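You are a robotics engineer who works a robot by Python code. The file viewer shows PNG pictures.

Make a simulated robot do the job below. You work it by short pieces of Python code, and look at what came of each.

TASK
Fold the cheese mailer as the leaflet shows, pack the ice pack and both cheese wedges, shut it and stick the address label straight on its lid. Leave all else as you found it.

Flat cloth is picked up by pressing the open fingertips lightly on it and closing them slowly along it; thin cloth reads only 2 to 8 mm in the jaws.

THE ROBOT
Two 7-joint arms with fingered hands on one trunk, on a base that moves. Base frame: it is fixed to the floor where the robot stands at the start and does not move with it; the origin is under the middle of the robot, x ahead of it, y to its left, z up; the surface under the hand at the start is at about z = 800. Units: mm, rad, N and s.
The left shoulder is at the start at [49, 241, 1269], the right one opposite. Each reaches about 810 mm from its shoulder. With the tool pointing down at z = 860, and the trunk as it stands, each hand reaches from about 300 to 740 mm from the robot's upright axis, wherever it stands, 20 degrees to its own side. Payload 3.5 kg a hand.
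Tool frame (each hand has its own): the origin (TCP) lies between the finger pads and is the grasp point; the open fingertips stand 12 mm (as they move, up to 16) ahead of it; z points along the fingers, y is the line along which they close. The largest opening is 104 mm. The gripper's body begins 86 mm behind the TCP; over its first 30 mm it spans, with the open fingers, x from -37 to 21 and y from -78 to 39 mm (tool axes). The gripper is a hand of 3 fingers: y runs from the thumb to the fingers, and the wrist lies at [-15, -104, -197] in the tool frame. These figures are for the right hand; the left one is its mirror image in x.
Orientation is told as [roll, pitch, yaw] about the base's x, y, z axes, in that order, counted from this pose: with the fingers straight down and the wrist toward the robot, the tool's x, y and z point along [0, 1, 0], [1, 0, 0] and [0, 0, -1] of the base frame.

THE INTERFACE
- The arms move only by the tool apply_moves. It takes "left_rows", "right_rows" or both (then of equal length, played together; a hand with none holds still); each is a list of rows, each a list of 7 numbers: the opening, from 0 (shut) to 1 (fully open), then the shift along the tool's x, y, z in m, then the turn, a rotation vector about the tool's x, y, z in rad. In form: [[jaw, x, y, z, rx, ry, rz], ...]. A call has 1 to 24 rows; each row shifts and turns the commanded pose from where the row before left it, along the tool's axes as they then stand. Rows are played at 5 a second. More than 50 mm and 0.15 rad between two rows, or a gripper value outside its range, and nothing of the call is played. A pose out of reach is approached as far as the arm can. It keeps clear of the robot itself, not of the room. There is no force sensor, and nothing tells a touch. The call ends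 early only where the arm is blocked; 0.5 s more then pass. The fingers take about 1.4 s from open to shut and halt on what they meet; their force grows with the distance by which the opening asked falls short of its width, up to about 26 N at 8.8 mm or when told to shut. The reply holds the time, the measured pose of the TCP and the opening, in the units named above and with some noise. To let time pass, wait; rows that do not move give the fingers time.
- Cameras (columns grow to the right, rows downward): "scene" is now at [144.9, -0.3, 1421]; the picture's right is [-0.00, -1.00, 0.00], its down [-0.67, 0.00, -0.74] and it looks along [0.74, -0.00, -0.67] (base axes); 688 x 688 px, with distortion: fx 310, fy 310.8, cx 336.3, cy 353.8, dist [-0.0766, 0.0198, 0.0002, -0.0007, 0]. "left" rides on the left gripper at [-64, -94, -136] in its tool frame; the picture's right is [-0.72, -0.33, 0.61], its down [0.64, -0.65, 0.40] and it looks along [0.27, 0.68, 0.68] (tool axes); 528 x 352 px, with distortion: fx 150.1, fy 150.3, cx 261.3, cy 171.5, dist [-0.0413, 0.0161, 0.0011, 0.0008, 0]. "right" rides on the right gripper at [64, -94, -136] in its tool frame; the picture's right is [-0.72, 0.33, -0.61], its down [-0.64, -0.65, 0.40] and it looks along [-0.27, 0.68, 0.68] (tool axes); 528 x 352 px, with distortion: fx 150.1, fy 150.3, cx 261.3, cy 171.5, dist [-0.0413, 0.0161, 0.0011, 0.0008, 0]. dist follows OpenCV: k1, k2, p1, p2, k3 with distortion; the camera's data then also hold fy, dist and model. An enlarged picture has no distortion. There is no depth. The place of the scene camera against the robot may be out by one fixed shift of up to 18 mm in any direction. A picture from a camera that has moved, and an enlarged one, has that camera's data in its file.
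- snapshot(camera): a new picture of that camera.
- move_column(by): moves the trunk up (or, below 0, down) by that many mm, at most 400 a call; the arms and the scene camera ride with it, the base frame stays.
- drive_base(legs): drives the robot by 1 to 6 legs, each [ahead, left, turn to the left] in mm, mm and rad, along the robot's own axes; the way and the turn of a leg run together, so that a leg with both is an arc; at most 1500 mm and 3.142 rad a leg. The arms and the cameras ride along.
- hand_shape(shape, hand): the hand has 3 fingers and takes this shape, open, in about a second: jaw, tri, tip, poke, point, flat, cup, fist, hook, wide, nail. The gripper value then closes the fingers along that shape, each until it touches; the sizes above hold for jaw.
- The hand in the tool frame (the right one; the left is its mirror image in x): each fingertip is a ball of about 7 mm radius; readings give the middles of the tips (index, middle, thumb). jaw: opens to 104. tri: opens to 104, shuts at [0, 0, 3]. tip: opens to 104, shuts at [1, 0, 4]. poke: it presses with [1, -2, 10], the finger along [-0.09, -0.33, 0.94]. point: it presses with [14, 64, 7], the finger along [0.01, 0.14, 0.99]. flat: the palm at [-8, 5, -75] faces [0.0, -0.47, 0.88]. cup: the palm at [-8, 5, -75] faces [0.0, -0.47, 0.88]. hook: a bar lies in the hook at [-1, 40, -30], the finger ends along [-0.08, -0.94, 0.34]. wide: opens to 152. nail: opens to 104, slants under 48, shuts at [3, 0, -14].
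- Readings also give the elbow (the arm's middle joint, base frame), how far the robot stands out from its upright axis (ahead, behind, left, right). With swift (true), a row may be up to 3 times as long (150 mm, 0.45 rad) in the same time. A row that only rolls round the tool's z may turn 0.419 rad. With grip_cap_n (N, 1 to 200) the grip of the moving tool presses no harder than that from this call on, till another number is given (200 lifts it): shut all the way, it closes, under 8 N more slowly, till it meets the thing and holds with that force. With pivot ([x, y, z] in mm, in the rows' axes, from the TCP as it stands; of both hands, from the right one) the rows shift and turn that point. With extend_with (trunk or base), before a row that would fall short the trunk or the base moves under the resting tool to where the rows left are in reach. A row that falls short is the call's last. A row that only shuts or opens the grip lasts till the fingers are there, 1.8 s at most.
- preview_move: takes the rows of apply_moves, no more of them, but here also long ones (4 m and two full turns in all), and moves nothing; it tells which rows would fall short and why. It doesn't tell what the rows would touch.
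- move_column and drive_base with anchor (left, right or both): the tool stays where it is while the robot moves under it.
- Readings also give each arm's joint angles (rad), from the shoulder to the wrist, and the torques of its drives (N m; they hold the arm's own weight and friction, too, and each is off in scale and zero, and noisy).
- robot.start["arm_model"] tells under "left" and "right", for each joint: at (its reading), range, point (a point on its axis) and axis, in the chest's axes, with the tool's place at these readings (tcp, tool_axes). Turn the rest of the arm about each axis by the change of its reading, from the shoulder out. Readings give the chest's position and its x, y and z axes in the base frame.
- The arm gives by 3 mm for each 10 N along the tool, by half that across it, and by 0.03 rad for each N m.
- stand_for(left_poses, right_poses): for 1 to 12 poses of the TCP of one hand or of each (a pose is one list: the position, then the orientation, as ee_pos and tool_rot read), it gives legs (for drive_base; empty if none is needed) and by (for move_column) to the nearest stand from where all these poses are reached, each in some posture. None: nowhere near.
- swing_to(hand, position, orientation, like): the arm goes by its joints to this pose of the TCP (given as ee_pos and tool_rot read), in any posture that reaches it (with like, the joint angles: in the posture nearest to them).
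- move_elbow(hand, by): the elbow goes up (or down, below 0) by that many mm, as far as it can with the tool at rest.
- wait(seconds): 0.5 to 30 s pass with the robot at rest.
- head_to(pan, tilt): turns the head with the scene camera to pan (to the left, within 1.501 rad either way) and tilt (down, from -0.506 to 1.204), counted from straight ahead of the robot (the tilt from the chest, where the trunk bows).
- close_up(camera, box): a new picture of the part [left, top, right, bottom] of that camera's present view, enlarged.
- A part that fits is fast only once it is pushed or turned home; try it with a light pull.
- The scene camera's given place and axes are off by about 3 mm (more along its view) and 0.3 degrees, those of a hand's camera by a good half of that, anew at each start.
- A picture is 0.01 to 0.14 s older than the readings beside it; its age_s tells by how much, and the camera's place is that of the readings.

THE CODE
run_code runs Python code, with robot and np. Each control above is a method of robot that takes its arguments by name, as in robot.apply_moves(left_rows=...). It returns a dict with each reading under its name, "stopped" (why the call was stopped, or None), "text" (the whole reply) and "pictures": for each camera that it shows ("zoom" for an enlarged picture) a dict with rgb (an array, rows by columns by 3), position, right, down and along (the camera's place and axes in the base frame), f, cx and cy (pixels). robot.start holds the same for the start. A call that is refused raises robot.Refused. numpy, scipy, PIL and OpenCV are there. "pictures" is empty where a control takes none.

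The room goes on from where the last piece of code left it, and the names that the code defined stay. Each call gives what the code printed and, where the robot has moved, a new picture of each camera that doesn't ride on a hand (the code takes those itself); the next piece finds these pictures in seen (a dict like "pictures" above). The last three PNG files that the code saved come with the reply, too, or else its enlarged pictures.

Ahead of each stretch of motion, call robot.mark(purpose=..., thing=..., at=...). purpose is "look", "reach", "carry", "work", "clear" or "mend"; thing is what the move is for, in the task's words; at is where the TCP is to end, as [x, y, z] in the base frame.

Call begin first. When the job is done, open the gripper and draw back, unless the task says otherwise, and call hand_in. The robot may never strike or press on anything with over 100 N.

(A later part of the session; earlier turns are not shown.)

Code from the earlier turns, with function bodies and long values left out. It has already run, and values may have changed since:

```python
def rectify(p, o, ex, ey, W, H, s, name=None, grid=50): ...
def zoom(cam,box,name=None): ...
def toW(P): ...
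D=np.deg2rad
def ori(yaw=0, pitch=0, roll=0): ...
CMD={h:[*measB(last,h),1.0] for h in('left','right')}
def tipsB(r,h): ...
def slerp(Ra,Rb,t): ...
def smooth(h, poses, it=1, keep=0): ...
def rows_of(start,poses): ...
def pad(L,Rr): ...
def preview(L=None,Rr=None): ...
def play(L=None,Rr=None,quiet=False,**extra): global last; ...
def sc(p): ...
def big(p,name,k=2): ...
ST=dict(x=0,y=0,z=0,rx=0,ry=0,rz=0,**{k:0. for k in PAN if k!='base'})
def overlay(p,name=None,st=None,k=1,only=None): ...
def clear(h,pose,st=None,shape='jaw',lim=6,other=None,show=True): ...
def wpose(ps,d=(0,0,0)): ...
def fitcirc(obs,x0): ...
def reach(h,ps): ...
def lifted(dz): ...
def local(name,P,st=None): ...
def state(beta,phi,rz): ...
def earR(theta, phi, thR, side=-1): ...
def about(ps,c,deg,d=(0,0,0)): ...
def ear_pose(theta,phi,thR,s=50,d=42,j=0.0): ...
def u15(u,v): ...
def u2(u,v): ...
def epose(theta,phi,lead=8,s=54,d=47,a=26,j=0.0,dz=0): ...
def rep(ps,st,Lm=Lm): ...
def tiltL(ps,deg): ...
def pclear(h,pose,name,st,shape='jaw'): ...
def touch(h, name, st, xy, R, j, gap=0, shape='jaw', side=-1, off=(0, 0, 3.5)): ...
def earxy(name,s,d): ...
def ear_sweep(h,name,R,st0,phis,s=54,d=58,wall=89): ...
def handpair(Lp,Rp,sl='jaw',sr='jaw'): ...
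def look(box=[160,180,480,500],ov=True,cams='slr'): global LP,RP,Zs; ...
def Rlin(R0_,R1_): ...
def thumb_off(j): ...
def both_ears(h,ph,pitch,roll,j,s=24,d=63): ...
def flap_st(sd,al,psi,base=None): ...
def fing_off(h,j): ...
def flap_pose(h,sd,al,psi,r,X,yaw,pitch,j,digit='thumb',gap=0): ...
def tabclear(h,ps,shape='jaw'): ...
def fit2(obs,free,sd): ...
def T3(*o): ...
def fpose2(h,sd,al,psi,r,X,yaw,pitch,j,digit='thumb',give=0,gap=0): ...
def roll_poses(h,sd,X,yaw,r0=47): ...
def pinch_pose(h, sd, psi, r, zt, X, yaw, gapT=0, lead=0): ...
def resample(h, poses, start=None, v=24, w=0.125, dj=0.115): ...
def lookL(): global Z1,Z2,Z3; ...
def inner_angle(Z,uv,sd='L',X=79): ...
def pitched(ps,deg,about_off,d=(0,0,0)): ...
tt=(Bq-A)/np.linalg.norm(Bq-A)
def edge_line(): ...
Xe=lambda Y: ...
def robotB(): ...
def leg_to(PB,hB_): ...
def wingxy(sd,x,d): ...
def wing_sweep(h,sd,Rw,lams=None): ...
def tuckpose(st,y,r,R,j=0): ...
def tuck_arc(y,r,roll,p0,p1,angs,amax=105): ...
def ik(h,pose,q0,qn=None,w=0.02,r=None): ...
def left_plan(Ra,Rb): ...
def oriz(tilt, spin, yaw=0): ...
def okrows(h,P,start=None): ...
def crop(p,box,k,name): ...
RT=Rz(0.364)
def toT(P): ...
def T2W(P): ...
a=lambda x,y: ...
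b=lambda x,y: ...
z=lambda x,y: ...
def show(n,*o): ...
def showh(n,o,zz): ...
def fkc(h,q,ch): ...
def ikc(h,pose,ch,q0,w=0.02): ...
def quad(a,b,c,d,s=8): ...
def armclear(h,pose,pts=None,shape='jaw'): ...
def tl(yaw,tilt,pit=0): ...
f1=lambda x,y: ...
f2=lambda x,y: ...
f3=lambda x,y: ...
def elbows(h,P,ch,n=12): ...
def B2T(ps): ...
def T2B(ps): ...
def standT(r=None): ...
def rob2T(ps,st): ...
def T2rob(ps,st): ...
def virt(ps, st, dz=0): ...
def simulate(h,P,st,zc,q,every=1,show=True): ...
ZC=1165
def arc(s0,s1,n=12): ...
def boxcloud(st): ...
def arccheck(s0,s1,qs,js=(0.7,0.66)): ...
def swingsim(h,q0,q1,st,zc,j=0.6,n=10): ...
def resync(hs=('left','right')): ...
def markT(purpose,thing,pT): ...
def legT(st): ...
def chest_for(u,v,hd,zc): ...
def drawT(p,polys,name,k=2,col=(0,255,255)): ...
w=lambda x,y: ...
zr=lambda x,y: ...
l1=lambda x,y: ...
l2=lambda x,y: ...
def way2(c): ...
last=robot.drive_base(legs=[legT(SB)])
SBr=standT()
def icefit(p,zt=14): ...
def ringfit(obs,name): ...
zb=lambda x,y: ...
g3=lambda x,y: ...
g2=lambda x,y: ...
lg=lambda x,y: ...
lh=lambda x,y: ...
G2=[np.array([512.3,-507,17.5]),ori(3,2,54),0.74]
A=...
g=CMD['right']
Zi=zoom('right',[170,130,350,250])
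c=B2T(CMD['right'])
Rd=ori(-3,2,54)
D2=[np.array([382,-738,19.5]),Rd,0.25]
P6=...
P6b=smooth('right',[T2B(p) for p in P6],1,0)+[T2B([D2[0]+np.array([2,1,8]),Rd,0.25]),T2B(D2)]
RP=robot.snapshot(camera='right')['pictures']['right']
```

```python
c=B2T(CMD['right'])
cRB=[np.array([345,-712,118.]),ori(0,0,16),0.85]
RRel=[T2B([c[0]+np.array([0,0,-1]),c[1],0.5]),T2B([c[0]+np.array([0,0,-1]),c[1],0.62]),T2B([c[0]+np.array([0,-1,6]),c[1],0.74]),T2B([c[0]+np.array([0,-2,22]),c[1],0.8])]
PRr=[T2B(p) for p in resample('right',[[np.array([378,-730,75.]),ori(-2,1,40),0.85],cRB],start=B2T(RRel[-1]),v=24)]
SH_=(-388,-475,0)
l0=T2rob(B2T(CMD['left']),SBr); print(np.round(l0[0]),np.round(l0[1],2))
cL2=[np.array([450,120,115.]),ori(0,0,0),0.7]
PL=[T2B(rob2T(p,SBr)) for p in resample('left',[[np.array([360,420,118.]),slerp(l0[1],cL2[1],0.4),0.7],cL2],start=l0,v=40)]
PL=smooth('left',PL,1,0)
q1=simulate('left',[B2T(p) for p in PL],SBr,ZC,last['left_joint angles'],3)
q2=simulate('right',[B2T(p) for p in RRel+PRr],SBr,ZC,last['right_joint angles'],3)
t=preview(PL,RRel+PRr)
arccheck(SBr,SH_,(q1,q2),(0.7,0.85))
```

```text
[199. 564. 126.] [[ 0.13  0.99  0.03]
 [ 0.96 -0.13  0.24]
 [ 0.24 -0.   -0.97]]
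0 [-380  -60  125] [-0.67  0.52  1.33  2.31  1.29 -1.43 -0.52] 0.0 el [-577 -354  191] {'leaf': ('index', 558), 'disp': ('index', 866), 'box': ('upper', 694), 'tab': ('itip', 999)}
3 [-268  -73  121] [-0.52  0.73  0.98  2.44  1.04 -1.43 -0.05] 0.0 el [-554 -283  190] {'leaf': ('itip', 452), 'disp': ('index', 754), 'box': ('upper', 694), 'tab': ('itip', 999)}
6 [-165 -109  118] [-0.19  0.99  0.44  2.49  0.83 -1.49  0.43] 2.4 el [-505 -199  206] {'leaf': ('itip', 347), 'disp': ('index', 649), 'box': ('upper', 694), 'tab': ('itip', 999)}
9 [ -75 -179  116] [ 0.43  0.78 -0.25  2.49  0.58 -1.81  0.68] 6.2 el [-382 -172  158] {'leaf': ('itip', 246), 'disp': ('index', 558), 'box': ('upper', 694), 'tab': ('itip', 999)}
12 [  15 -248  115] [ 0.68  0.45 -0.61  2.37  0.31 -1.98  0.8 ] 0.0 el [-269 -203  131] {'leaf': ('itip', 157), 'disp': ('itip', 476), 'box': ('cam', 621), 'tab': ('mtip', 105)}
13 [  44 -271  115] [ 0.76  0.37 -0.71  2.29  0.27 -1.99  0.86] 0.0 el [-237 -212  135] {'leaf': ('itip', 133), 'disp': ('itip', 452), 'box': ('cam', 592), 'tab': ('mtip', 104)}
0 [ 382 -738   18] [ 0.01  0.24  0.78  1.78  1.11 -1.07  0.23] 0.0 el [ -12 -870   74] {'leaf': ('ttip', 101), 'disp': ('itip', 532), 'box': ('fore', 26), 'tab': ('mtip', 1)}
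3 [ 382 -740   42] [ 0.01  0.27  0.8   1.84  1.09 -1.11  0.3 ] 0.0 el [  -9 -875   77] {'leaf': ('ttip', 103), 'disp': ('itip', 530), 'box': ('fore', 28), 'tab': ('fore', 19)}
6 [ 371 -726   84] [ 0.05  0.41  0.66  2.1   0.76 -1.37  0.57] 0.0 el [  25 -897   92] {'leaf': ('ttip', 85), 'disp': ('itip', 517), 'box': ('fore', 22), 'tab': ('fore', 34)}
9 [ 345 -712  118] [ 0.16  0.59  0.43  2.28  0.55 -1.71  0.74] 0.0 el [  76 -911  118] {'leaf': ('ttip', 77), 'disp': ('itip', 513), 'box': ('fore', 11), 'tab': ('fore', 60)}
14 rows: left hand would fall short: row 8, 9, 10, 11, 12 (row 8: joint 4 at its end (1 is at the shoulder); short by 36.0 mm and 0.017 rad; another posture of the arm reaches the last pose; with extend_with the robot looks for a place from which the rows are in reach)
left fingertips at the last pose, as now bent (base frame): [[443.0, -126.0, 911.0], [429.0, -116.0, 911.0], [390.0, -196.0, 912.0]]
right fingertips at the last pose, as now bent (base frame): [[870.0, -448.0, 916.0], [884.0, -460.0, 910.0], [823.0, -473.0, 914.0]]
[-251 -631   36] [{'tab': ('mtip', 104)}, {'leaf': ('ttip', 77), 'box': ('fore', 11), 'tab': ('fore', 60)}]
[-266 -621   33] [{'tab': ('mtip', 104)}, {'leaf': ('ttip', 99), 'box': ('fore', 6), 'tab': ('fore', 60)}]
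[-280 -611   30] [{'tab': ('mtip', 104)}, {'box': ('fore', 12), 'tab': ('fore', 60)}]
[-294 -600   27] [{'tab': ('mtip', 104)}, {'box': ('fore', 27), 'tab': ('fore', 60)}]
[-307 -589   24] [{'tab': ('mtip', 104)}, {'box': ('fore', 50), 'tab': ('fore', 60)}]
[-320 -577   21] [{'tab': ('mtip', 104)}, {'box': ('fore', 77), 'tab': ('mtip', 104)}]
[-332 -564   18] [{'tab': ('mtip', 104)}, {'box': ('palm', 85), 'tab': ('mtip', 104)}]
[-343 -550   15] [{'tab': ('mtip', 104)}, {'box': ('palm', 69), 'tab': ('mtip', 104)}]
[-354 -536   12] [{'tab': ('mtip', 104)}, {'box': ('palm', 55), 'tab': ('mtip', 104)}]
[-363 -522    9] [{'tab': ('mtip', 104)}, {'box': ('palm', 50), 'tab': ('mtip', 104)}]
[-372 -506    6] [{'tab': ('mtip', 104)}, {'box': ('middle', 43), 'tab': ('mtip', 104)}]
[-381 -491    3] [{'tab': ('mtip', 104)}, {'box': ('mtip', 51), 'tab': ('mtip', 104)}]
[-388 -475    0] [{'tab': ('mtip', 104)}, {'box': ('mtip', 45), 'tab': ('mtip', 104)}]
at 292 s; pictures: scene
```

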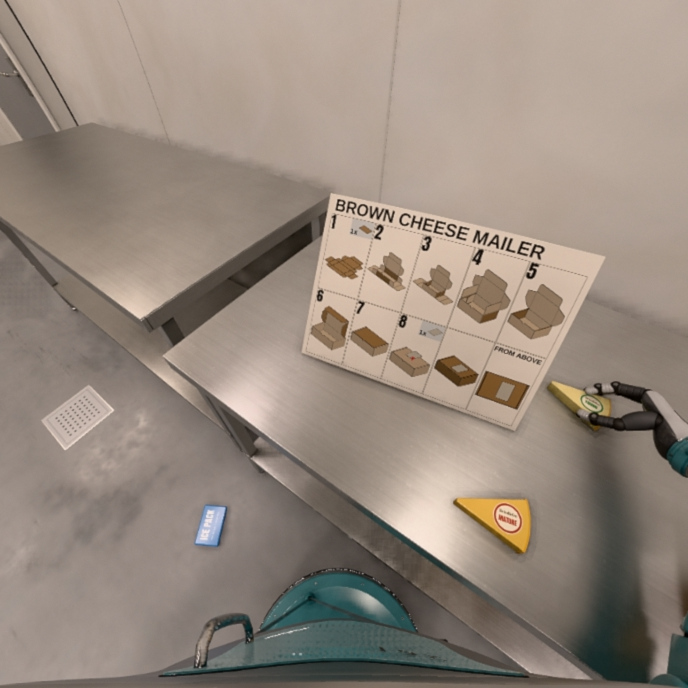

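```python
cRB=[np.array([385,-705,85.]),ori(-2,1,36),0.85]
PRr=[T2B(p) for p in resample('right',[[np.array([383,-728,62.]),ori(-2,1,46),0.85],cRB],start=B2T(RRel[-1]),v=22)]
SH_=(-400,-450,0)
cL2=[np.array([490,130,100.]),ori(-5,0,0),0.7]
PL=[T2B(rob2T(p,SBr)) for p in resample('left',[[np.array([370,500,112.]),ori(5,0,10),0.7],[np.array([475,330,104.]),ori(3,0,4),0.7],cL2],start=l0,v=45)]
PL=smooth('left',PL,1,0)
q1=simulate('left',[B2T(p) for p in PL],SBr,ZC,last['left_joint angles'],3)
q2=simulate('right',[B2T(p) for p in RRel+PRr],SBr,ZC,last['right_joint angles'],3)
t=preview(PL,RRel+PRr)
arccheck(SBr,SH_,(q1,q2),(0.7,0.85))
```

```text
0 [-375  -45  123] [-0.65  0.57  1.29  2.28  1.23 -1.41 -0.46] 0.0 el [-574 -339  191] {'leaf': ('index', 559), 'disp': ('index', 862), 'box': ('upper', 694), 'tab': ('itip', 999)}
3 [-246  -16  113] [-0.38  0.88  0.78  2.27  0.89 -1.41  0.14] 0.0 el [-533 -234  201] {'leaf': ('itip', 462), 'disp': ('index', 743), 'box': ('upper', 694), 'tab': ('itip', 999)}
6 [-121  -59  107] [ 0.17  0.98  0.1   2.27  0.71 -1.52  0.51] 0.0 el [-453 -169  197] {'leaf': ('itip', 336), 'disp': ('index', 614), 'box': ('upper', 694), 'tab': ('itip', 999)}
9 [ -15 -136  103] [ 0.57  0.68 -0.34  2.23  0.5  -1.72  0.61] 0.0 el [-339 -172  152] {'leaf': ('itip', 210), 'disp': ('index', 499), 'box': ('upper', 694), 'tab': ('itip', 92)}
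12 [  71 -240  100] [ 0.74  0.38 -0.63  2.14  0.31 -1.81  0.69] 0.0 el [-243 -211  134] {'leaf': ('itip', 99), 'disp': ('index', 417), 'box': ('cam', 621), 'tab': ('mtip', 89)}
0 [ 382 -738   18] [ 0.01  0.24  0.78  1.78  1.11 -1.07  0.23] 0.0 el [ -12 -870   74] {'leaf': ('ttip', 101), 'disp': ('itip', 532), 'box': ('fore', 26), 'tab': ('mtip', 1)}
3 [ 382 -740   42] [ 0.01  0.27  0.8   1.84  1.09 -1.11  0.3 ] 0.0 el [  -9 -875   77] {'leaf': ('ttip', 103), 'disp': ('itip', 530), 'box': ('fore', 28), 'tab': ('fore', 19)}
6 [ 385 -705   85] [ 0.12  0.4   0.6   2.06  0.71 -1.36  0.6 ] 0.0 el [  39 -882   90] {'leaf': ('ttip', 67), 'disp': ('itip', 493), 'box': ('fore', 33), 'tab': ('fore', 32)}
13 rows: every row is in reach
left fingertips at the last pose, as now bent (base frame): [[460.0, -89.0, 896.0], [447.0, -79.0, 896.0], [400.0, -154.0, 897.0]]
right fingertips at the last pose, as now bent (base frame): [[905.0, -428.0, 885.0], [918.0, -438.0, 875.0], [857.0, -450.0, 881.0]]
[-251 -631   36] [{'leaf': ('itip', 99), 'tab': ('mtip', 89)}, {'leaf': ('ttip', 67), 'box': ('fore', 33), 'tab': ('fore', 32)}]
[-268 -620   33] [{'leaf': ('itip', 96), 'tab': ('mtip', 89)}, {'leaf': ('ttip', 81), 'box': ('fore', 39), 'tab': ('fore', 32)}]
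[-284 -608   30] [{'leaf': ('itip', 93), 'tab': ('mtip', 89)}, {'leaf': ('ttip', 98), 'box': ('fore', 53), 'tab': ('fore', 32)}]
[-299 -595   27] [{'leaf': ('itip', 91), 'tab': ('mtip', 89)}, {'leaf': ('ttip', 117), 'box': ('fore', 48), 'tab': ('fore', 32)}]
[-313 -581   24] [{'leaf': ('itip', 90), 'tab': ('mtip', 89)}, {'box': ('fore', 40), 'tab': ('mtip', 69)}]
[-327 -567   21] [{'leaf': ('itip', 89), 'tab': ('mtip', 89)}, {'box': ('flange', 39), 'tab': ('mtip', 69)}]
[-340 -552   18] [{'leaf': ('itip', 89), 'tab': ('mtip', 89)}, {'box': ('flange', 51), 'tab': ('mtip', 69)}]
[-352 -536   15] [{'leaf': ('mtip', 89), 'tab': ('mtip', 89)}, {'box': ('palm', 55), 'tab': ('mtip', 69)}]
[-363 -520   12] [{'leaf': ('mtip', 89), 'tab': ('mtip', 89)}, {'box': ('palm', 43), 'tab': ('mtip', 69)}]
[-374 -503    9] [{'leaf': ('mtip', 89), 'tab': ('mtip', 89)}, {'box': ('palm', 37), 'tab': ('mtip', 69)}]
[-384 -486    6] [{'leaf': ('mtip', 89), 'tab': ('mtip', 89)}, {'box': ('middle', 41), 'tab': ('mtip', 69)}]
[-392 -468    3] [{'leaf': ('mtip', 91), 'tab': ('mtip', 89)}, {'box': ('middle', 36), 'tab': ('mtip', 69)}]
[-400 -450    0] [{'leaf': ('mtip', 92), 'tab': ('mtip', 89)}, {'box': ('middle', 31), 'tab': ('mtip', 69)}]
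at 292 s; pictures: scene
```

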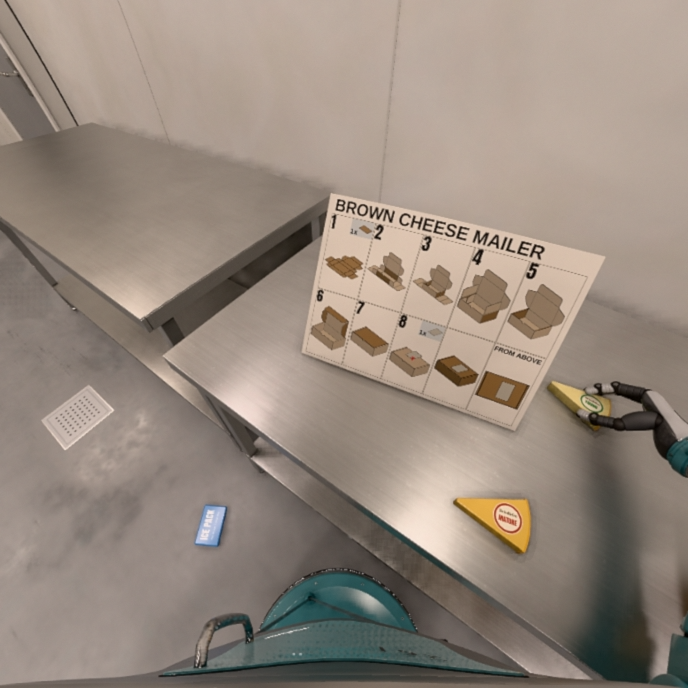

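```python
markT('clear','cheese wedge',cRB[0]); play(PL,RRel+PRr,grip_cap_n=200)
qs=(np.array(last['left_joint angles']),np.array(last['right_joint angles']))
m=[armclear('right',[*fkc('right',qs[1],chest_for(*s_,ZC))[:2],0.85],fkc('right',qs[1],chest_for(*s_,ZC))[2]) for s_ in arc(standT(),SH_,24)]
mn={k:min(x[k][1] for x in m) for k in ('leaf','box','tab')}; print(mn)
if mn['box']>=18 and mn['tab']>=15:
    markT('mend','near cheese wedge, as a pusher for the fallen ice pack',[108,-648,15])
    last=robot.drive_base(legs=[legT(SH_)]); print(last['stopped'],standT(),last['text'][-60:]); resync(); SHr=standT()
    Zs=sc(zoom('scene',[400,200,688,488])); overlay(Zs,'s.png',k=1.4)
```

```text
left tcp [-23.53 857.16  99.5 ] err [-0.29 -1.12 -0.5 ] rot err deg [0.17 0.41 0.3 ] gap 73.0 q [ 0.79  0.45 -0.7   2.16  0.36 -1.79  0.78]
right tcp [261.06 376.3   84.7 ] err [-0.37  1.75 -0.3 ] rot err deg [-0.08  0.02 -0.05] gap 89.1 q [ 0.11  0.4   0.59  2.07  0.7  -1.36  0.6 ]
{'leaf': 66, 'box': 32, 'tab': 31}
None (np.float64(-396.8063886332774), np.float64(-453.65429562588355), np.float64(0.8021409131831533)) 0.0], [0.1505, 0.0598, 0.9868]]
head pan, tilt: [0.0, 0.901]
at 298 s; pictures: scene, s.png
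```

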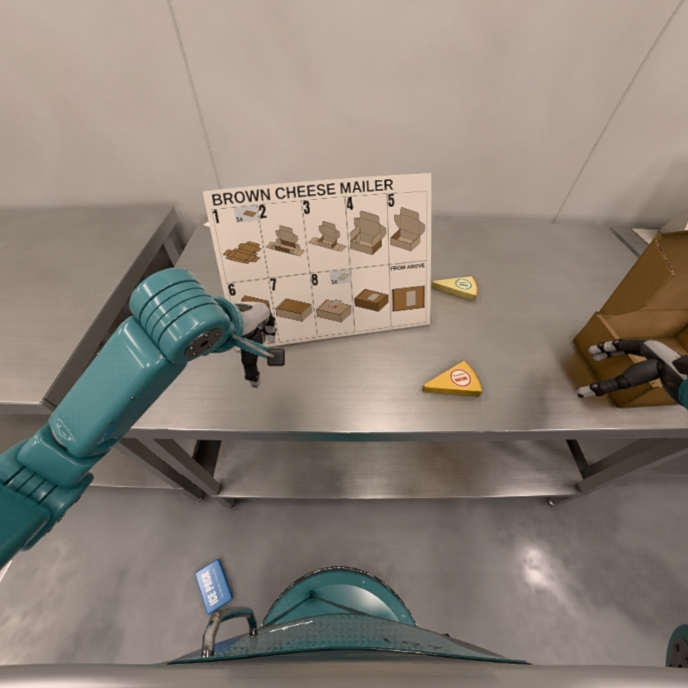

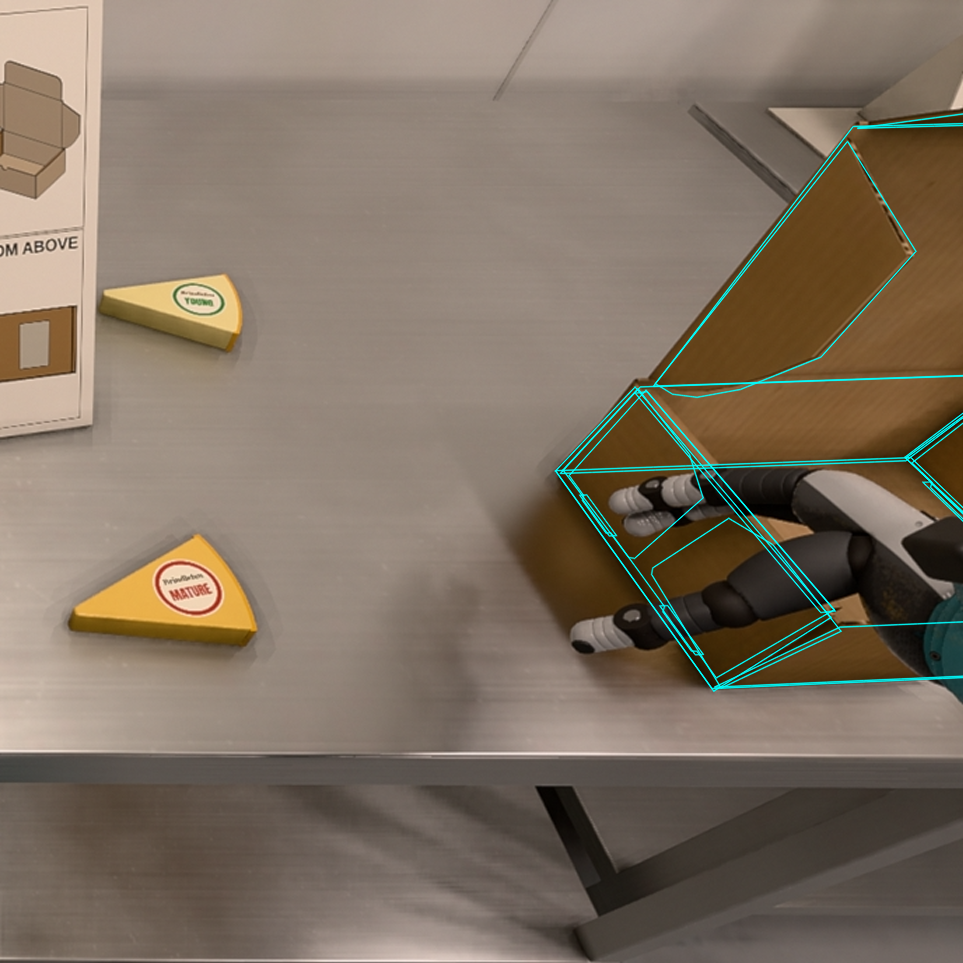

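```python
Zw=sc(zoom('scene',[412,338,492,418])); Zw2b=sc(zoom('scene',[420,255,490,325]))
c1=T2W([115,-655,19.5]); rectify(Zw,c1,RT[:,1]*-1,RT[:,0],900,700,0.18,'w.png',grid=10); big(Zw,'z.png',1.3)
```

```text
at 298 s; pictures: w.png, z.png
```

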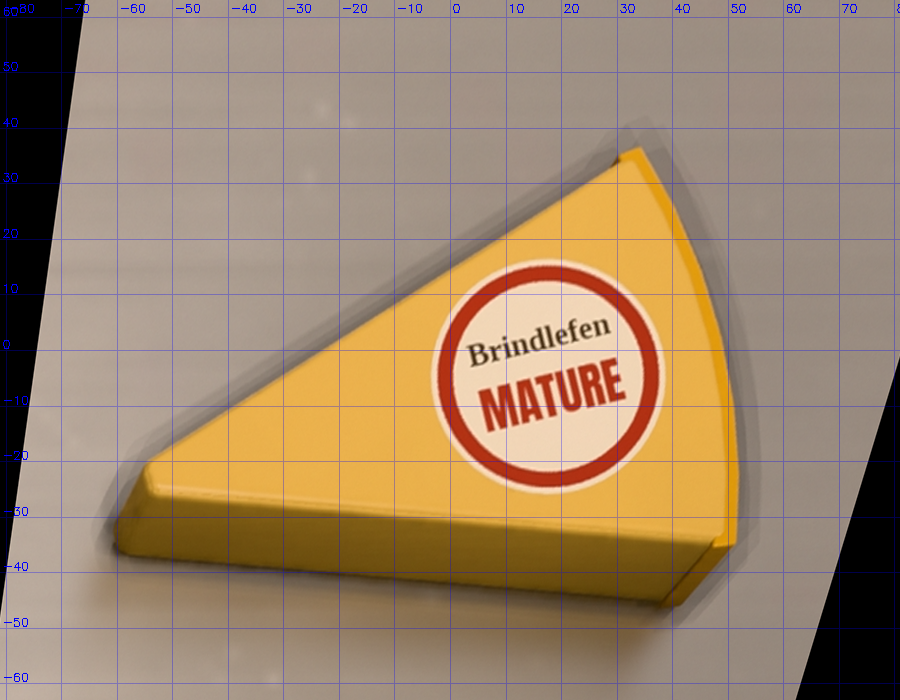

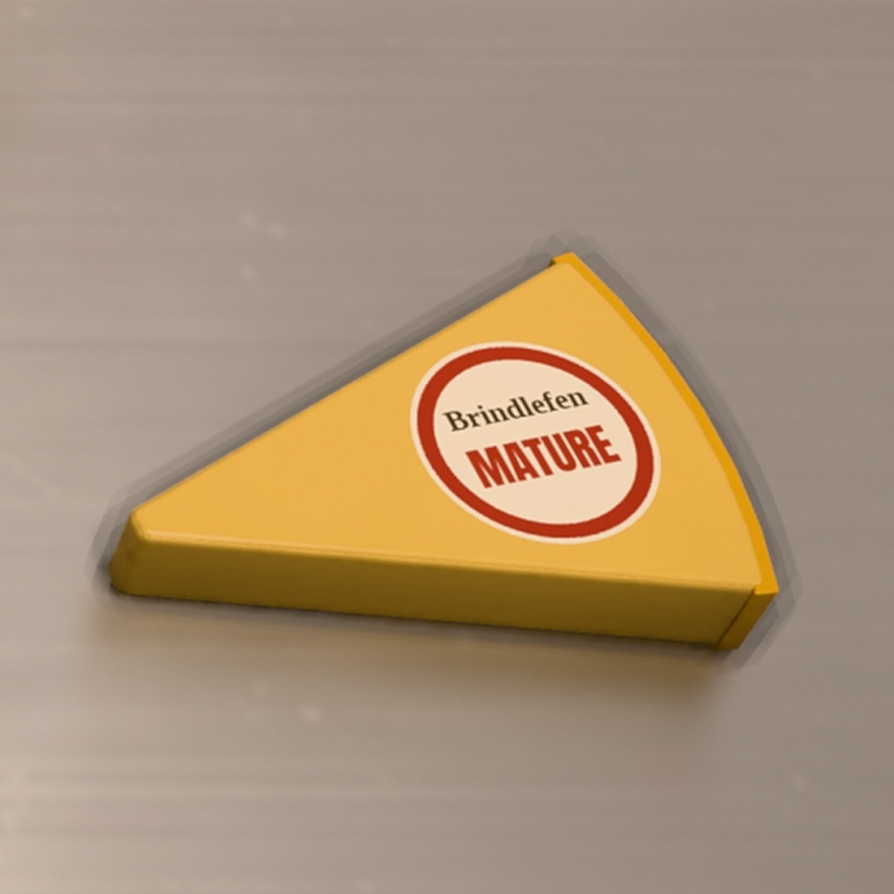

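```python
def ask(h,pR,R):
    ps=T2B(rob2T([np.array(pR,float)-np.array([0,0,800.]),R,0.5],standT()))
    rows=rows_of(CMD[h],[ps]); 
    t=robot.preview_move(**{h+'_rows':rows})['text'].split('\n')[0]
    s=robot.stand_for(**{h+'_poses':[wpose(ps)]})['text'].replace('\n',' ')
    return t,s
for z_ in (160,130,110,100):
    for x_ in (150,220,290):
        t,s=ask('right',[x_,-250,z_],ori(0,-27.8,0)); print(z_,x_,t[t.find('short by'):][:150],'|',s)
```

```text
160 150 short by 258.0 mm and 0.367 rad; the last pose is in reach with the trunk moved by -250.0 mm; with extend_with the robot looks for a place from which  | legs: None by: None
160 220 short by 266.0 mm and 0.384 rad; the last pose is in reach with the trunk moved by -250.0 mm; with extend_with the robot looks for a place from which  | legs: None by: None
160 290 short by 280.0 mm and 0.401 rad; the last pose is in reach with the trunk moved by -250.0 mm; with extend_with the robot looks for a place from which  | legs: None by: None
130 150 short by 293.0 mm and 0.401 rad; the last pose is in reach with the trunk moved by -250.0 mm; with extend_with the robot looks for a place from which  | legs: None by: None
130 220 short by 300.0 mm and 0.419 rad; the last pose is in reach with the trunk moved by -250.0 mm; with extend_with the robot looks for a place from which  | legs: None by: None
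130 290 short by 315.0 mm and 0.436 rad; the last pose is in reach with the trunk moved by -250.0 mm; with extend_with the robot looks for a place from which  | legs: None by: None
110 150 short by 317.0 mm and 0.401 rad; the last pose is in reach with the trunk moved by -250.0 mm; with extend_with the robot looks for a place from which  | legs: None by: None
110 220 short by 325.0 mm and 0.436 rad; the last pose is in reach with the trunk moved by -250.0 mm; with extend_with the robot looks for a place from which  | legs: None by: None
110 290 short by 335.0 mm and 0.471 rad; the last pose is in reach with the trunk moved by -250.0 mm; with extend_with the robot looks for a place from which  | legs: None by: None
100 150 short by 331.0 mm and 0.419 rad; no clear posture reaches the last pose from here; with extend_with the robot looks for a place from which the rows ar | legs: None by: None
100 220 short by 334.0 mm and 0.454 rad; no clear posture reaches the last pose from here; with extend_with the robot looks for a place from which the rows ar | legs: None by: None
100 290 short by 347.0 mm and 0.471 rad; no clear posture reaches the last pose from here; with extend_with the robot looks for a place from which the rows ar | legs: None by: None
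at 298 s; pictures: scene
```

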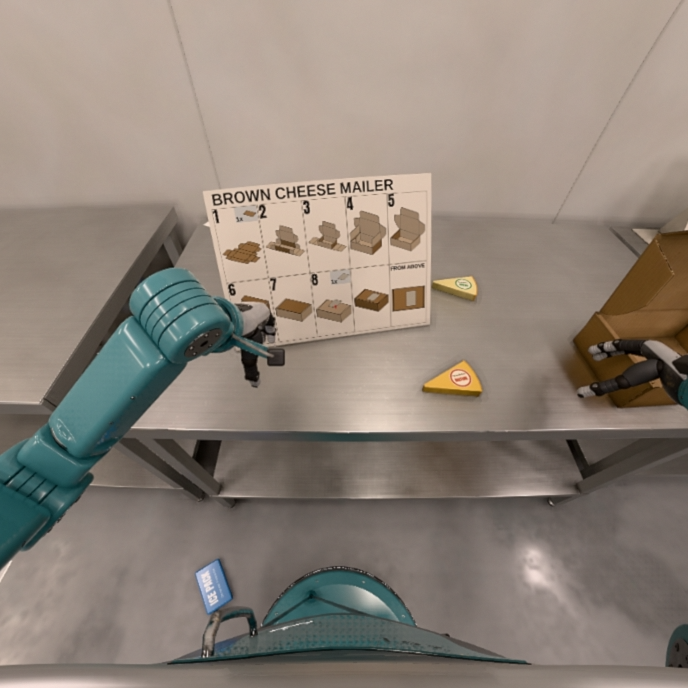

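```python
def lowok(h,pR,R):
    ps=T2B(rob2T([np.array(pR,float)-np.array([0,0,800.]),R,0.5],standT()))
    t=robot.preview_move(**{h+'_rows':rows_of(CMD[h],[ps])})['text'].split('\n')[0]
    return 'trunk moved by' in t,t
for x_ in (60,140,220,300,380):
    lo,hi=95,150
    for _ in range(6):
        m=(lo+hi)/2; ok,t=lowok('right',[x_,-225,m],ori(0,-27.8,0))
        if ok: hi=m; tt=t
        else: lo=m
    print(x_,round(hi,1),tt[tt.find('trunk moved'):][:30])
```

```text
Traceback (most recent call last):
  File "code216", line 11, in <module>
    print(x_,round(hi,1),tt[tt.find('trunk moved'):][:30])
                            ^^^^^^^
AttributeError: 'numpy.ndarray' object has no attribute 'find'
at 298 s; pictures: scene
```

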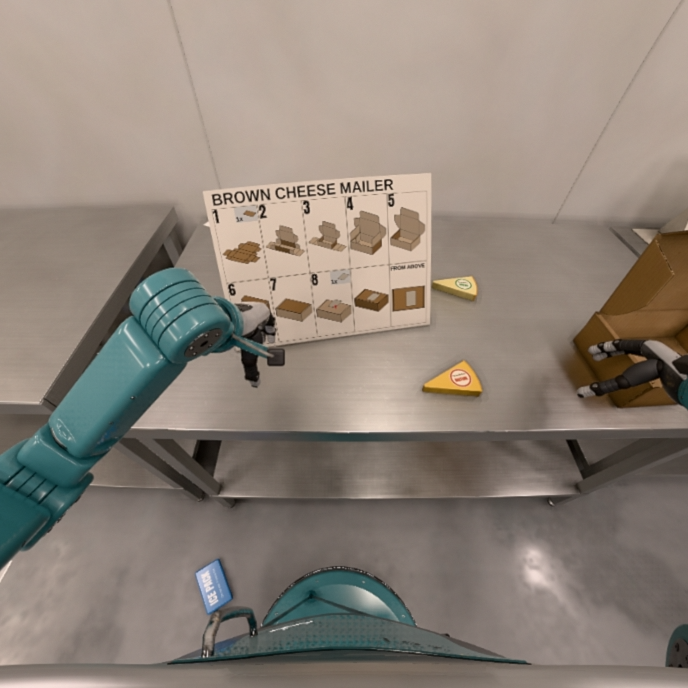

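```python
for x_ in (140,180,220,260,300,380):
    lo,hi=95,150; tx=''
    for _ in range(6):
        m=(lo+hi)/2; ok,t=lowok('right',[x_,-240,m],ori(0,-27.8,0))
        if ok: hi=m; tx=t
        else: lo=m
    print(x_,round(hi,1),tx[tx.find('trunk moved'):][:30])
```

```text
140 114.8 trunk moved by -250.0 mm; with
180 110.5 trunk moved by -250.0 mm; with
220 100.2 trunk moved by -250.0 mm; with
260 104.5 trunk moved by -250.0 mm; with
300 111.3 trunk moved by -250.0 mm; with
380 133.7 trunk moved by -250.0 mm; with
at 298 s; pictures: scene
```

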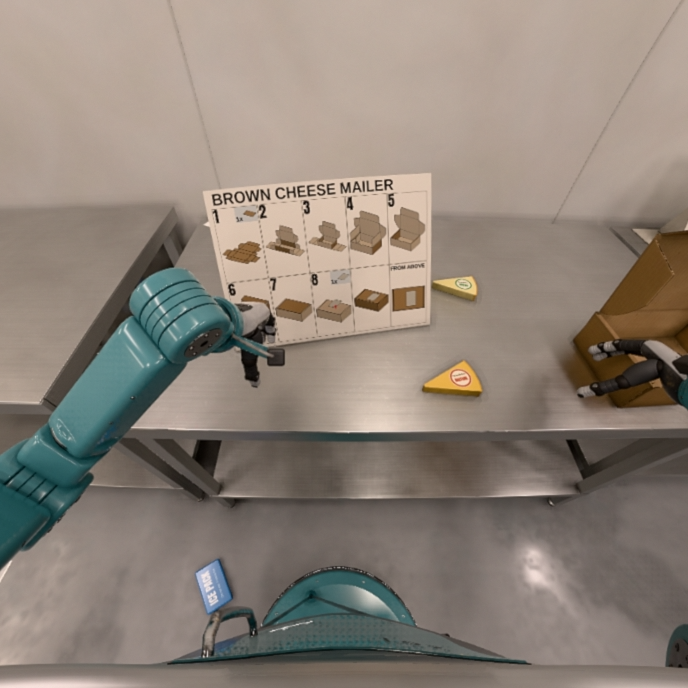

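```python
tip1=np.array([92,-600.]); ax1=np.array([np.sin(D(13.7)),-np.cos(D(13.7))])
GL=[np.array([*(tip1+62*ax1),14.]),ori(13.7,0,-12),0.68]
l0=B2T(CMD['left']); r0=B2T(CMD['right']); print(np.round(l0[0]),np.round(r0[0]))
PL=resample('left',[[np.array([92,-520,88.]),slerp(l0[1],GL[1],0.7),0.7],[GL[0]+np.array([-3,14,42]),GL[1],0.68]],start=l0,v=42)
PL=smooth('left',[T2B(p) for p in PL],1,0)+[T2B([GL[0]+np.array([0,2,20]),GL[1],0.68]),T2B([GL[0]+np.array([0,0,7]),GL[1],0.68]),T2B(GL)]
HL=[np.array([95,-545,104.]),ori(0,0,-12),0.2]
HR=[np.array([95,-545-34-3.5,100.+2.5]),ori(0,0,90),0.92]
preR=[HR[0]+np.array([0,-45,0]),HR[1],0.92]
PRr=resample('right',[[np.array([72,-800,118.]),slerp(r0[1],HR[1],0.35),0.9],preR,HR],start=r0,v=34)
q1=simulate('left',[B2T(p) for p in PL]+[HL],SHr,ZC,last['left_joint angles'],3)
q2=simulate('right',PRr,SHr,ZC,last['right_joint angles'],2)
print(clear('left',T2B([HL[0],HL[1],0.46]),ST,'jaw',5,[*T2B(HR),'jaw'],False))
t=preview(PL,None)
```

```text
[  87. -316.  100.] [  79. -876.   84.]
0 [  88 -358   97] [ 0.81  0.33 -0.77  2.11  0.27 -1.83  0.86] 0.0 el [-132 -131  141] {'leaf': ('mtip', 99), 'disp': ('middle', 434), 'box': ('cam', 561), 'tab': ('mtip', 86)}
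3 [  91 -483   90] [ 0.86 -0.01 -0.94  1.83  0.05 -1.83  1.09] 0.0 el [-117 -236  142] {'leaf': ('mtip', 112), 'disp': ('middle', 495), 'box': ('cam', 440), 'tab': ('mtip', 78)}
6 [ 100 -606   66] [ 0.91 -0.35 -1.03  1.34 -0.1  -1.65  1.32] 0.0 el [-124 -335  170] {'leaf': ('mtip', 113), 'disp': ('middle', 553), 'box': ('cam', 319), 'tab': ('mtip', 53)}
9 [ 107 -660   21] [ 1.27 -0.38 -1.57  1.03  0.44 -1.36  1.81] 10.2 el [ -80 -347  242] {'leaf': ('itip', 103), 'disp': ('middle', 582), 'box': ('cam', 252), 'tab': ('mtip', 8)}
11 [  95 -545  104] [ 1.41  0.08 -1.46  1.71  0.62 -1.5   1.63] 0.0 el [ -35 -212  269] {'leaf': ('mtip', 147), 'disp': ('middle', 539), 'box': ('cam', 408), 'tab': ('mtip', 91)}
0 [  77 -853   94] [ 0.1   0.38  0.62  2.08  0.83 -1.37  0.59] 0.0 el [-306 -821   87] {'leaf': ('itip', 279), 'disp': ('itip', 792), 'box': ('middle', 54), 'tab': ('mtip', 76)}
2 [  73 -808  114] [ 0.12  0.34  0.64  2.08  1.04 -1.4   0.57] 0.0 el [-302 -808   82] {'leaf': ('itip', 246), 'disp': ('itip', 752), 'box': ('palm', 88), 'tab': ('mtip', 93)}
4 [  78 -755  114] [ 0.14  0.24  0.6   2.01  1.19 -1.38  0.5 ] 0.0 el [-295 -780   72] {'leaf': ('mtip', 200), 'disp': ('itip', 701), 'box': ('palm', 120), 'tab': ('mtip', 91)}
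6 [  85 -699  109] [ 0.18  0.13  0.54  1.9   1.32 -1.36  0.38] 0.0 el [-284 -748   65] {'leaf': ('mtip', 156), 'disp': ('itip', 648), 'box': ('flange', 108), 'tab': ('mtip', 87)}
8 [  93 -644  104] [ 0.24  0.03  0.48  1.73  1.45 -1.37  0.24] 0.0 el [-268 -714   63] {'leaf': ('mtip', 131), 'disp': ('mtip', 598), 'box': ('flange', 105), 'tab': ('fore', 50)}
10 [  95 -582  102] [ 0.23 -0.09  0.39  1.73  1.41 -1.32  0.2 ] 0.0 el [-269 -677   63] {'leaf': ('mtip', 119), 'disp': ('mtip', 554), 'box': ('fore', 154), 'tab': ('fore', 37)}
{'hands': 22.4}
11 rows: left hand would fall short: row 9, 10 (row 9: joint 2 at its end (1 is at the shoulder); short by 8.0 mm and 0.0 rad; the last pose is in reach with the trunk moved by -50.0 mm; with extend_with the robot looks for a place from which the rows are in reach)
left fingertips at the last pose, as now bent (base frame): [[649.0, -481.0, 811.0], [640.0, -467.0, 807.0], [573.0, -526.0, 810.0]]
at 298 s; pictures: scene
```

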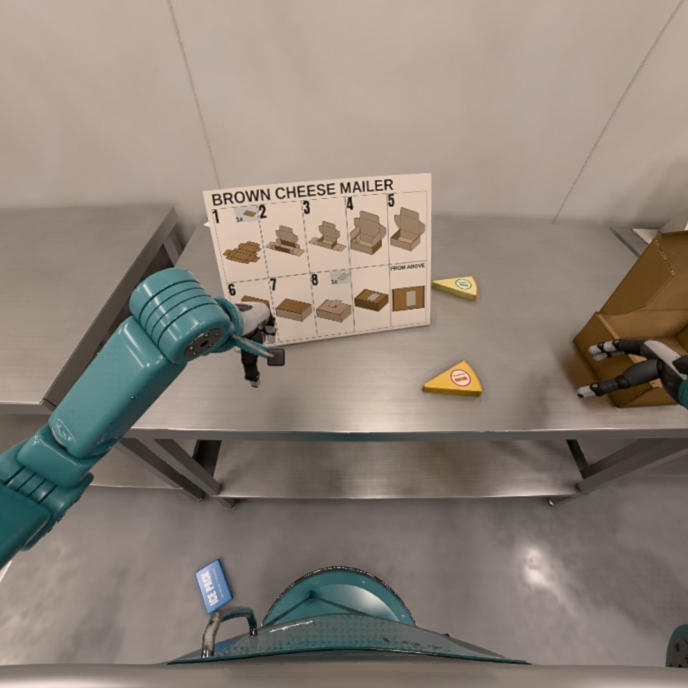

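```python
GL=[np.array([*(tip1+62*ax1),15.3]),ori(12,0,-23),0.68]
PL=resample('left',[[np.array([92,-520,88.]),slerp(l0[1],GL[1],0.7),0.7],[GL[0]+np.array([-3,16,42]),GL[1],0.68]],start=l0,v=42)
PL=smooth('left',[T2B(p) for p in PL],1,0)+[T2B([GL[0]+np.array([0,3,20]),GL[1],0.68]),T2B([GL[0]+np.array([0,0,7]),GL[1],0.68]),T2B(GL)]
t=preview(PL,None)
if t.startswith('every'):
    markT('mend','near cheese wedge, as a pusher for the fallen ice pack',GL[0]); play(PL,None)
    print(toT(toW(tipsB(last,'left'))))
    LP=robot.snapshot(camera='left')['pictures']['left']; big(LP,'l.png',2); Zs=sc(zoom('scene',[380,300,520,440])); big(Zs,'s.png',1.3)
```

```text
11 rows: every row is in reach
left fingertips at the last pose, as now bent (base frame): [[650.0, -483.0, 813.0], [641.0, -469.0, 807.0], [573.0, -525.0, 812.0]]
left tcp [-14.17 437.14  15.3 ] err [-0.57  0.8   0.  ] rot err deg [ 0.16 -0.15 -0.2 ] gap 71.0 q [ 1.18 -0.29 -1.52  1.14  0.3  -1.26  1.89]
right tcp [-54.52 223.11  84.1 ] err [-0.32  0.26  0.  ] rot err deg [-0.05  0.12  0.06] gap 89.1 q [ 0.1   0.4   0.59  2.07  0.7  -1.36  0.6 ]
[[ 149.19 -656.58   14.59]
 [ 145.6  -642.71    7.36]
 [  62.79 -669.4    12.6 ]]
at 300 s; pictures: scene, l.png, s.png
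```

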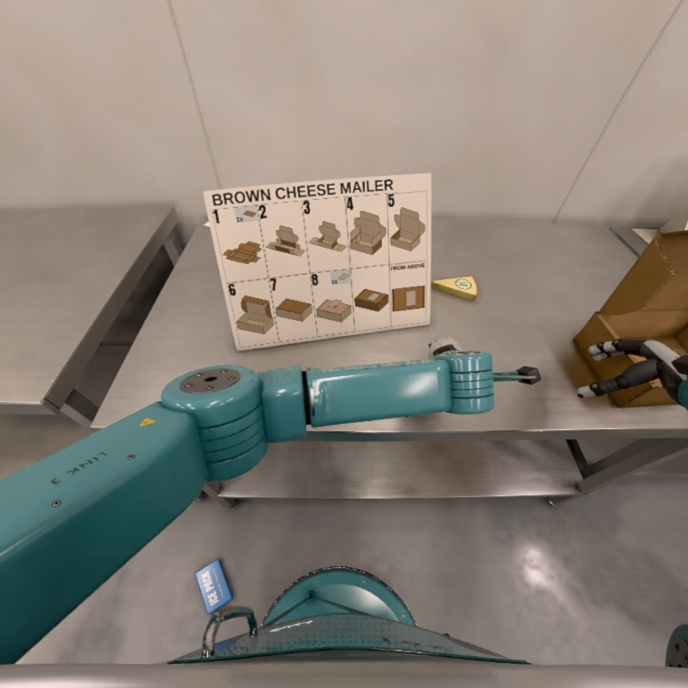

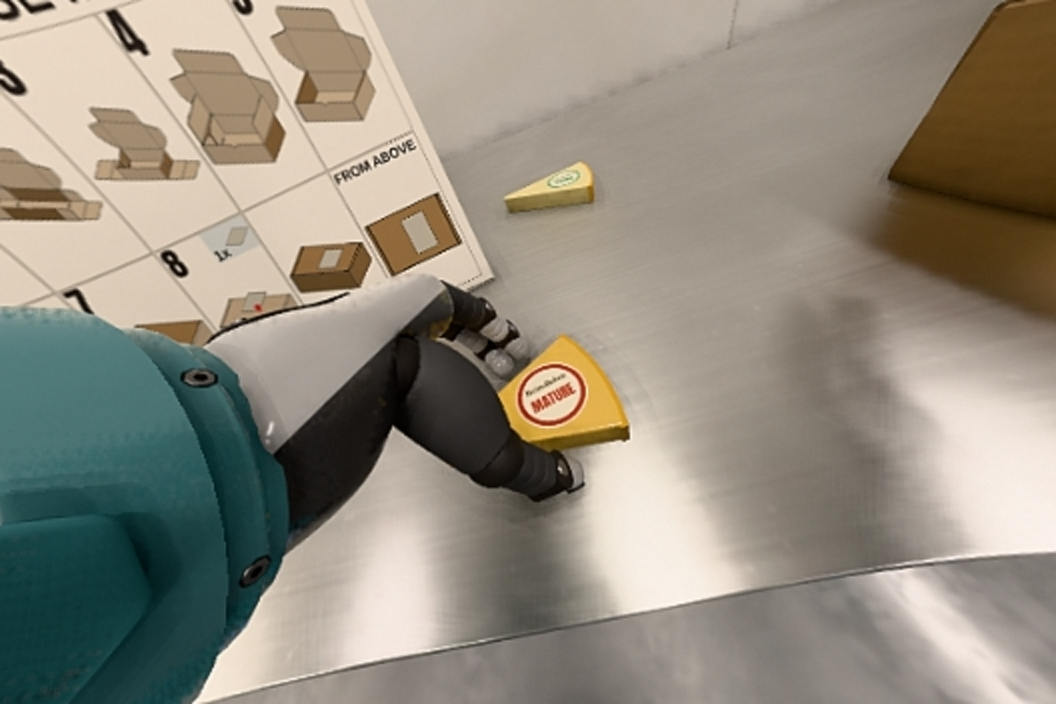

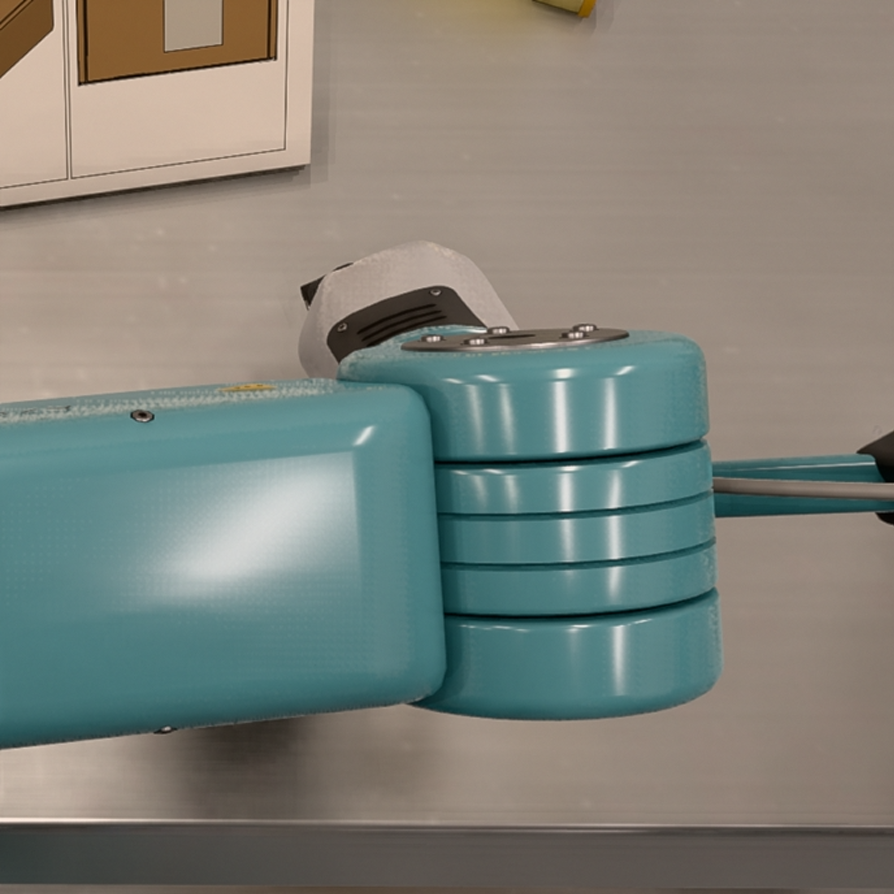

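```python
g=CMD['left']; play([[g[0],g[1],0.2]],None,grip_cap_n=14); print(last['left_fingertips'])
HL=[np.array([100,-545,105.3]),ori(-1.7,0,-23),0.2]
g0=B2T(CMD['left'])
PL=[T2B([g0[0]+np.array([0,1,7]),g0[1],0.2])]+[T2B(p) for p in resample('left',[[g0[0]+np.array([-2,22,48]),slerp(g0[1],HL[1],0.3),0.2],[np.array([101,-570,98.]),slerp(g0[1],HL[1],0.85),0.2],HL],start=[g0[0]+np.array([0,1,7]),g0[1],0.2],v=20)]
HR=[np.array([100,-545-34-3.5,100.+2.5]),ori(0,0,90),0.92]; preR=[HR[0]+np.array([0,-50,0]),HR[1],0.92]
PRr=[T2B(p) for p in resample('right',[[np.array([76,-800,118.]),slerp(r0[1],HR[1],0.35),0.9],preR],start=r0,v=30)]
PRr=[CMD['right']]*2+smooth('right',PRr,1,0)
Lp,Rp2,n=pad(PL,PRr); print([round(handpair(Lp[i],Rp2[i])) if False else clear('left',[Lp[i][0],Lp[i][1],0.48],ST,'jaw',5,[*Rp2[i],'jaw'],False)['hands'] for i in range(n)])
t=preview(PL,PRr)
if t.startswith('every'):
    markT('mend','near cheese wedge, as a pusher for the fallen ice pack',HL[0]); play(PL,PRr); print(last['left_fingertips'])
    LP=robot.snapshot(camera='left')['pictures']['left']; RP=robot.snapshot(camera='right')['pictures']['right']
    Zl_=zoom('left',[220,130,370,260]); Zr_=zoom('right',[160,130,340,260]); big(Zl_,'l.png',2); big(Zr_,'r.png',2)
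    Zs=sc(zoom('scene',[340,310,480,450])); big(Zs,'s.png',1.3)
```

```text
left tcp [-14.56 436.77  15.5 ] err [-0.96  0.43  0.2 ] rot err deg [ 0.16 -0.15 -0.2 ] gap 43.6 q [ 1.18 -0.29 -1.52  1.15  0.3  -1.26  1.89]
right tcp [-54.67 222.3   82.5 ] err [-0.47 -0.56 -1.6 ] rot err deg [-0.05  0.12 -0.06] gap 89.1 q [ 0.1   0.4   0.59  2.07  0.7  -1.36  0.6 ]
[[-5.4, 28.4, 4.8], [11.4, 24.5, 3.0], [-0.4, -32.0, 3.4]]
[128.4, 133.8, 142.5, 156.1, 162.6, 158.6, 152.1, 145.9, 140.9, 118.4, 92.7, 65.6]
12 rows: every row is in reach
left fingertips at the last pose, as now bent (base frame): [[592.0, -392.0, 903.0], [584.0, -378.0, 897.0], [533.0, -406.0, 902.0]]
right fingertips at the last pose, as now bent (base frame): [[641.0, -454.0, 908.0], [642.0, -454.0, 891.0], [544.0, -492.0, 902.0]]
left tcp [-12.23 551.65 105.5 ] err [ 0.96 -0.12  0.2 ] rot err deg [-0.22 -0.21  0.1 ] gap 40.7 q [ 1.38  0.21 -1.46  1.78  0.59 -1.29  1.7 ]
right tcp [-18.68 464.99 102.9 ] err [-0.11  0.55  0.4 ] rot err deg [-0.2   0.24 -0.11] gap 94.4 q [ 0.21  0.2   0.26  1.64  1.68 -1.16  0.18]
[[-5.4, 28.4, 4.8], [11.8, 24.5, 3.4], [-0.6, -30.4, 3.7]]
at 304 s; pictures: scene, l.png, r.png, s.png
```

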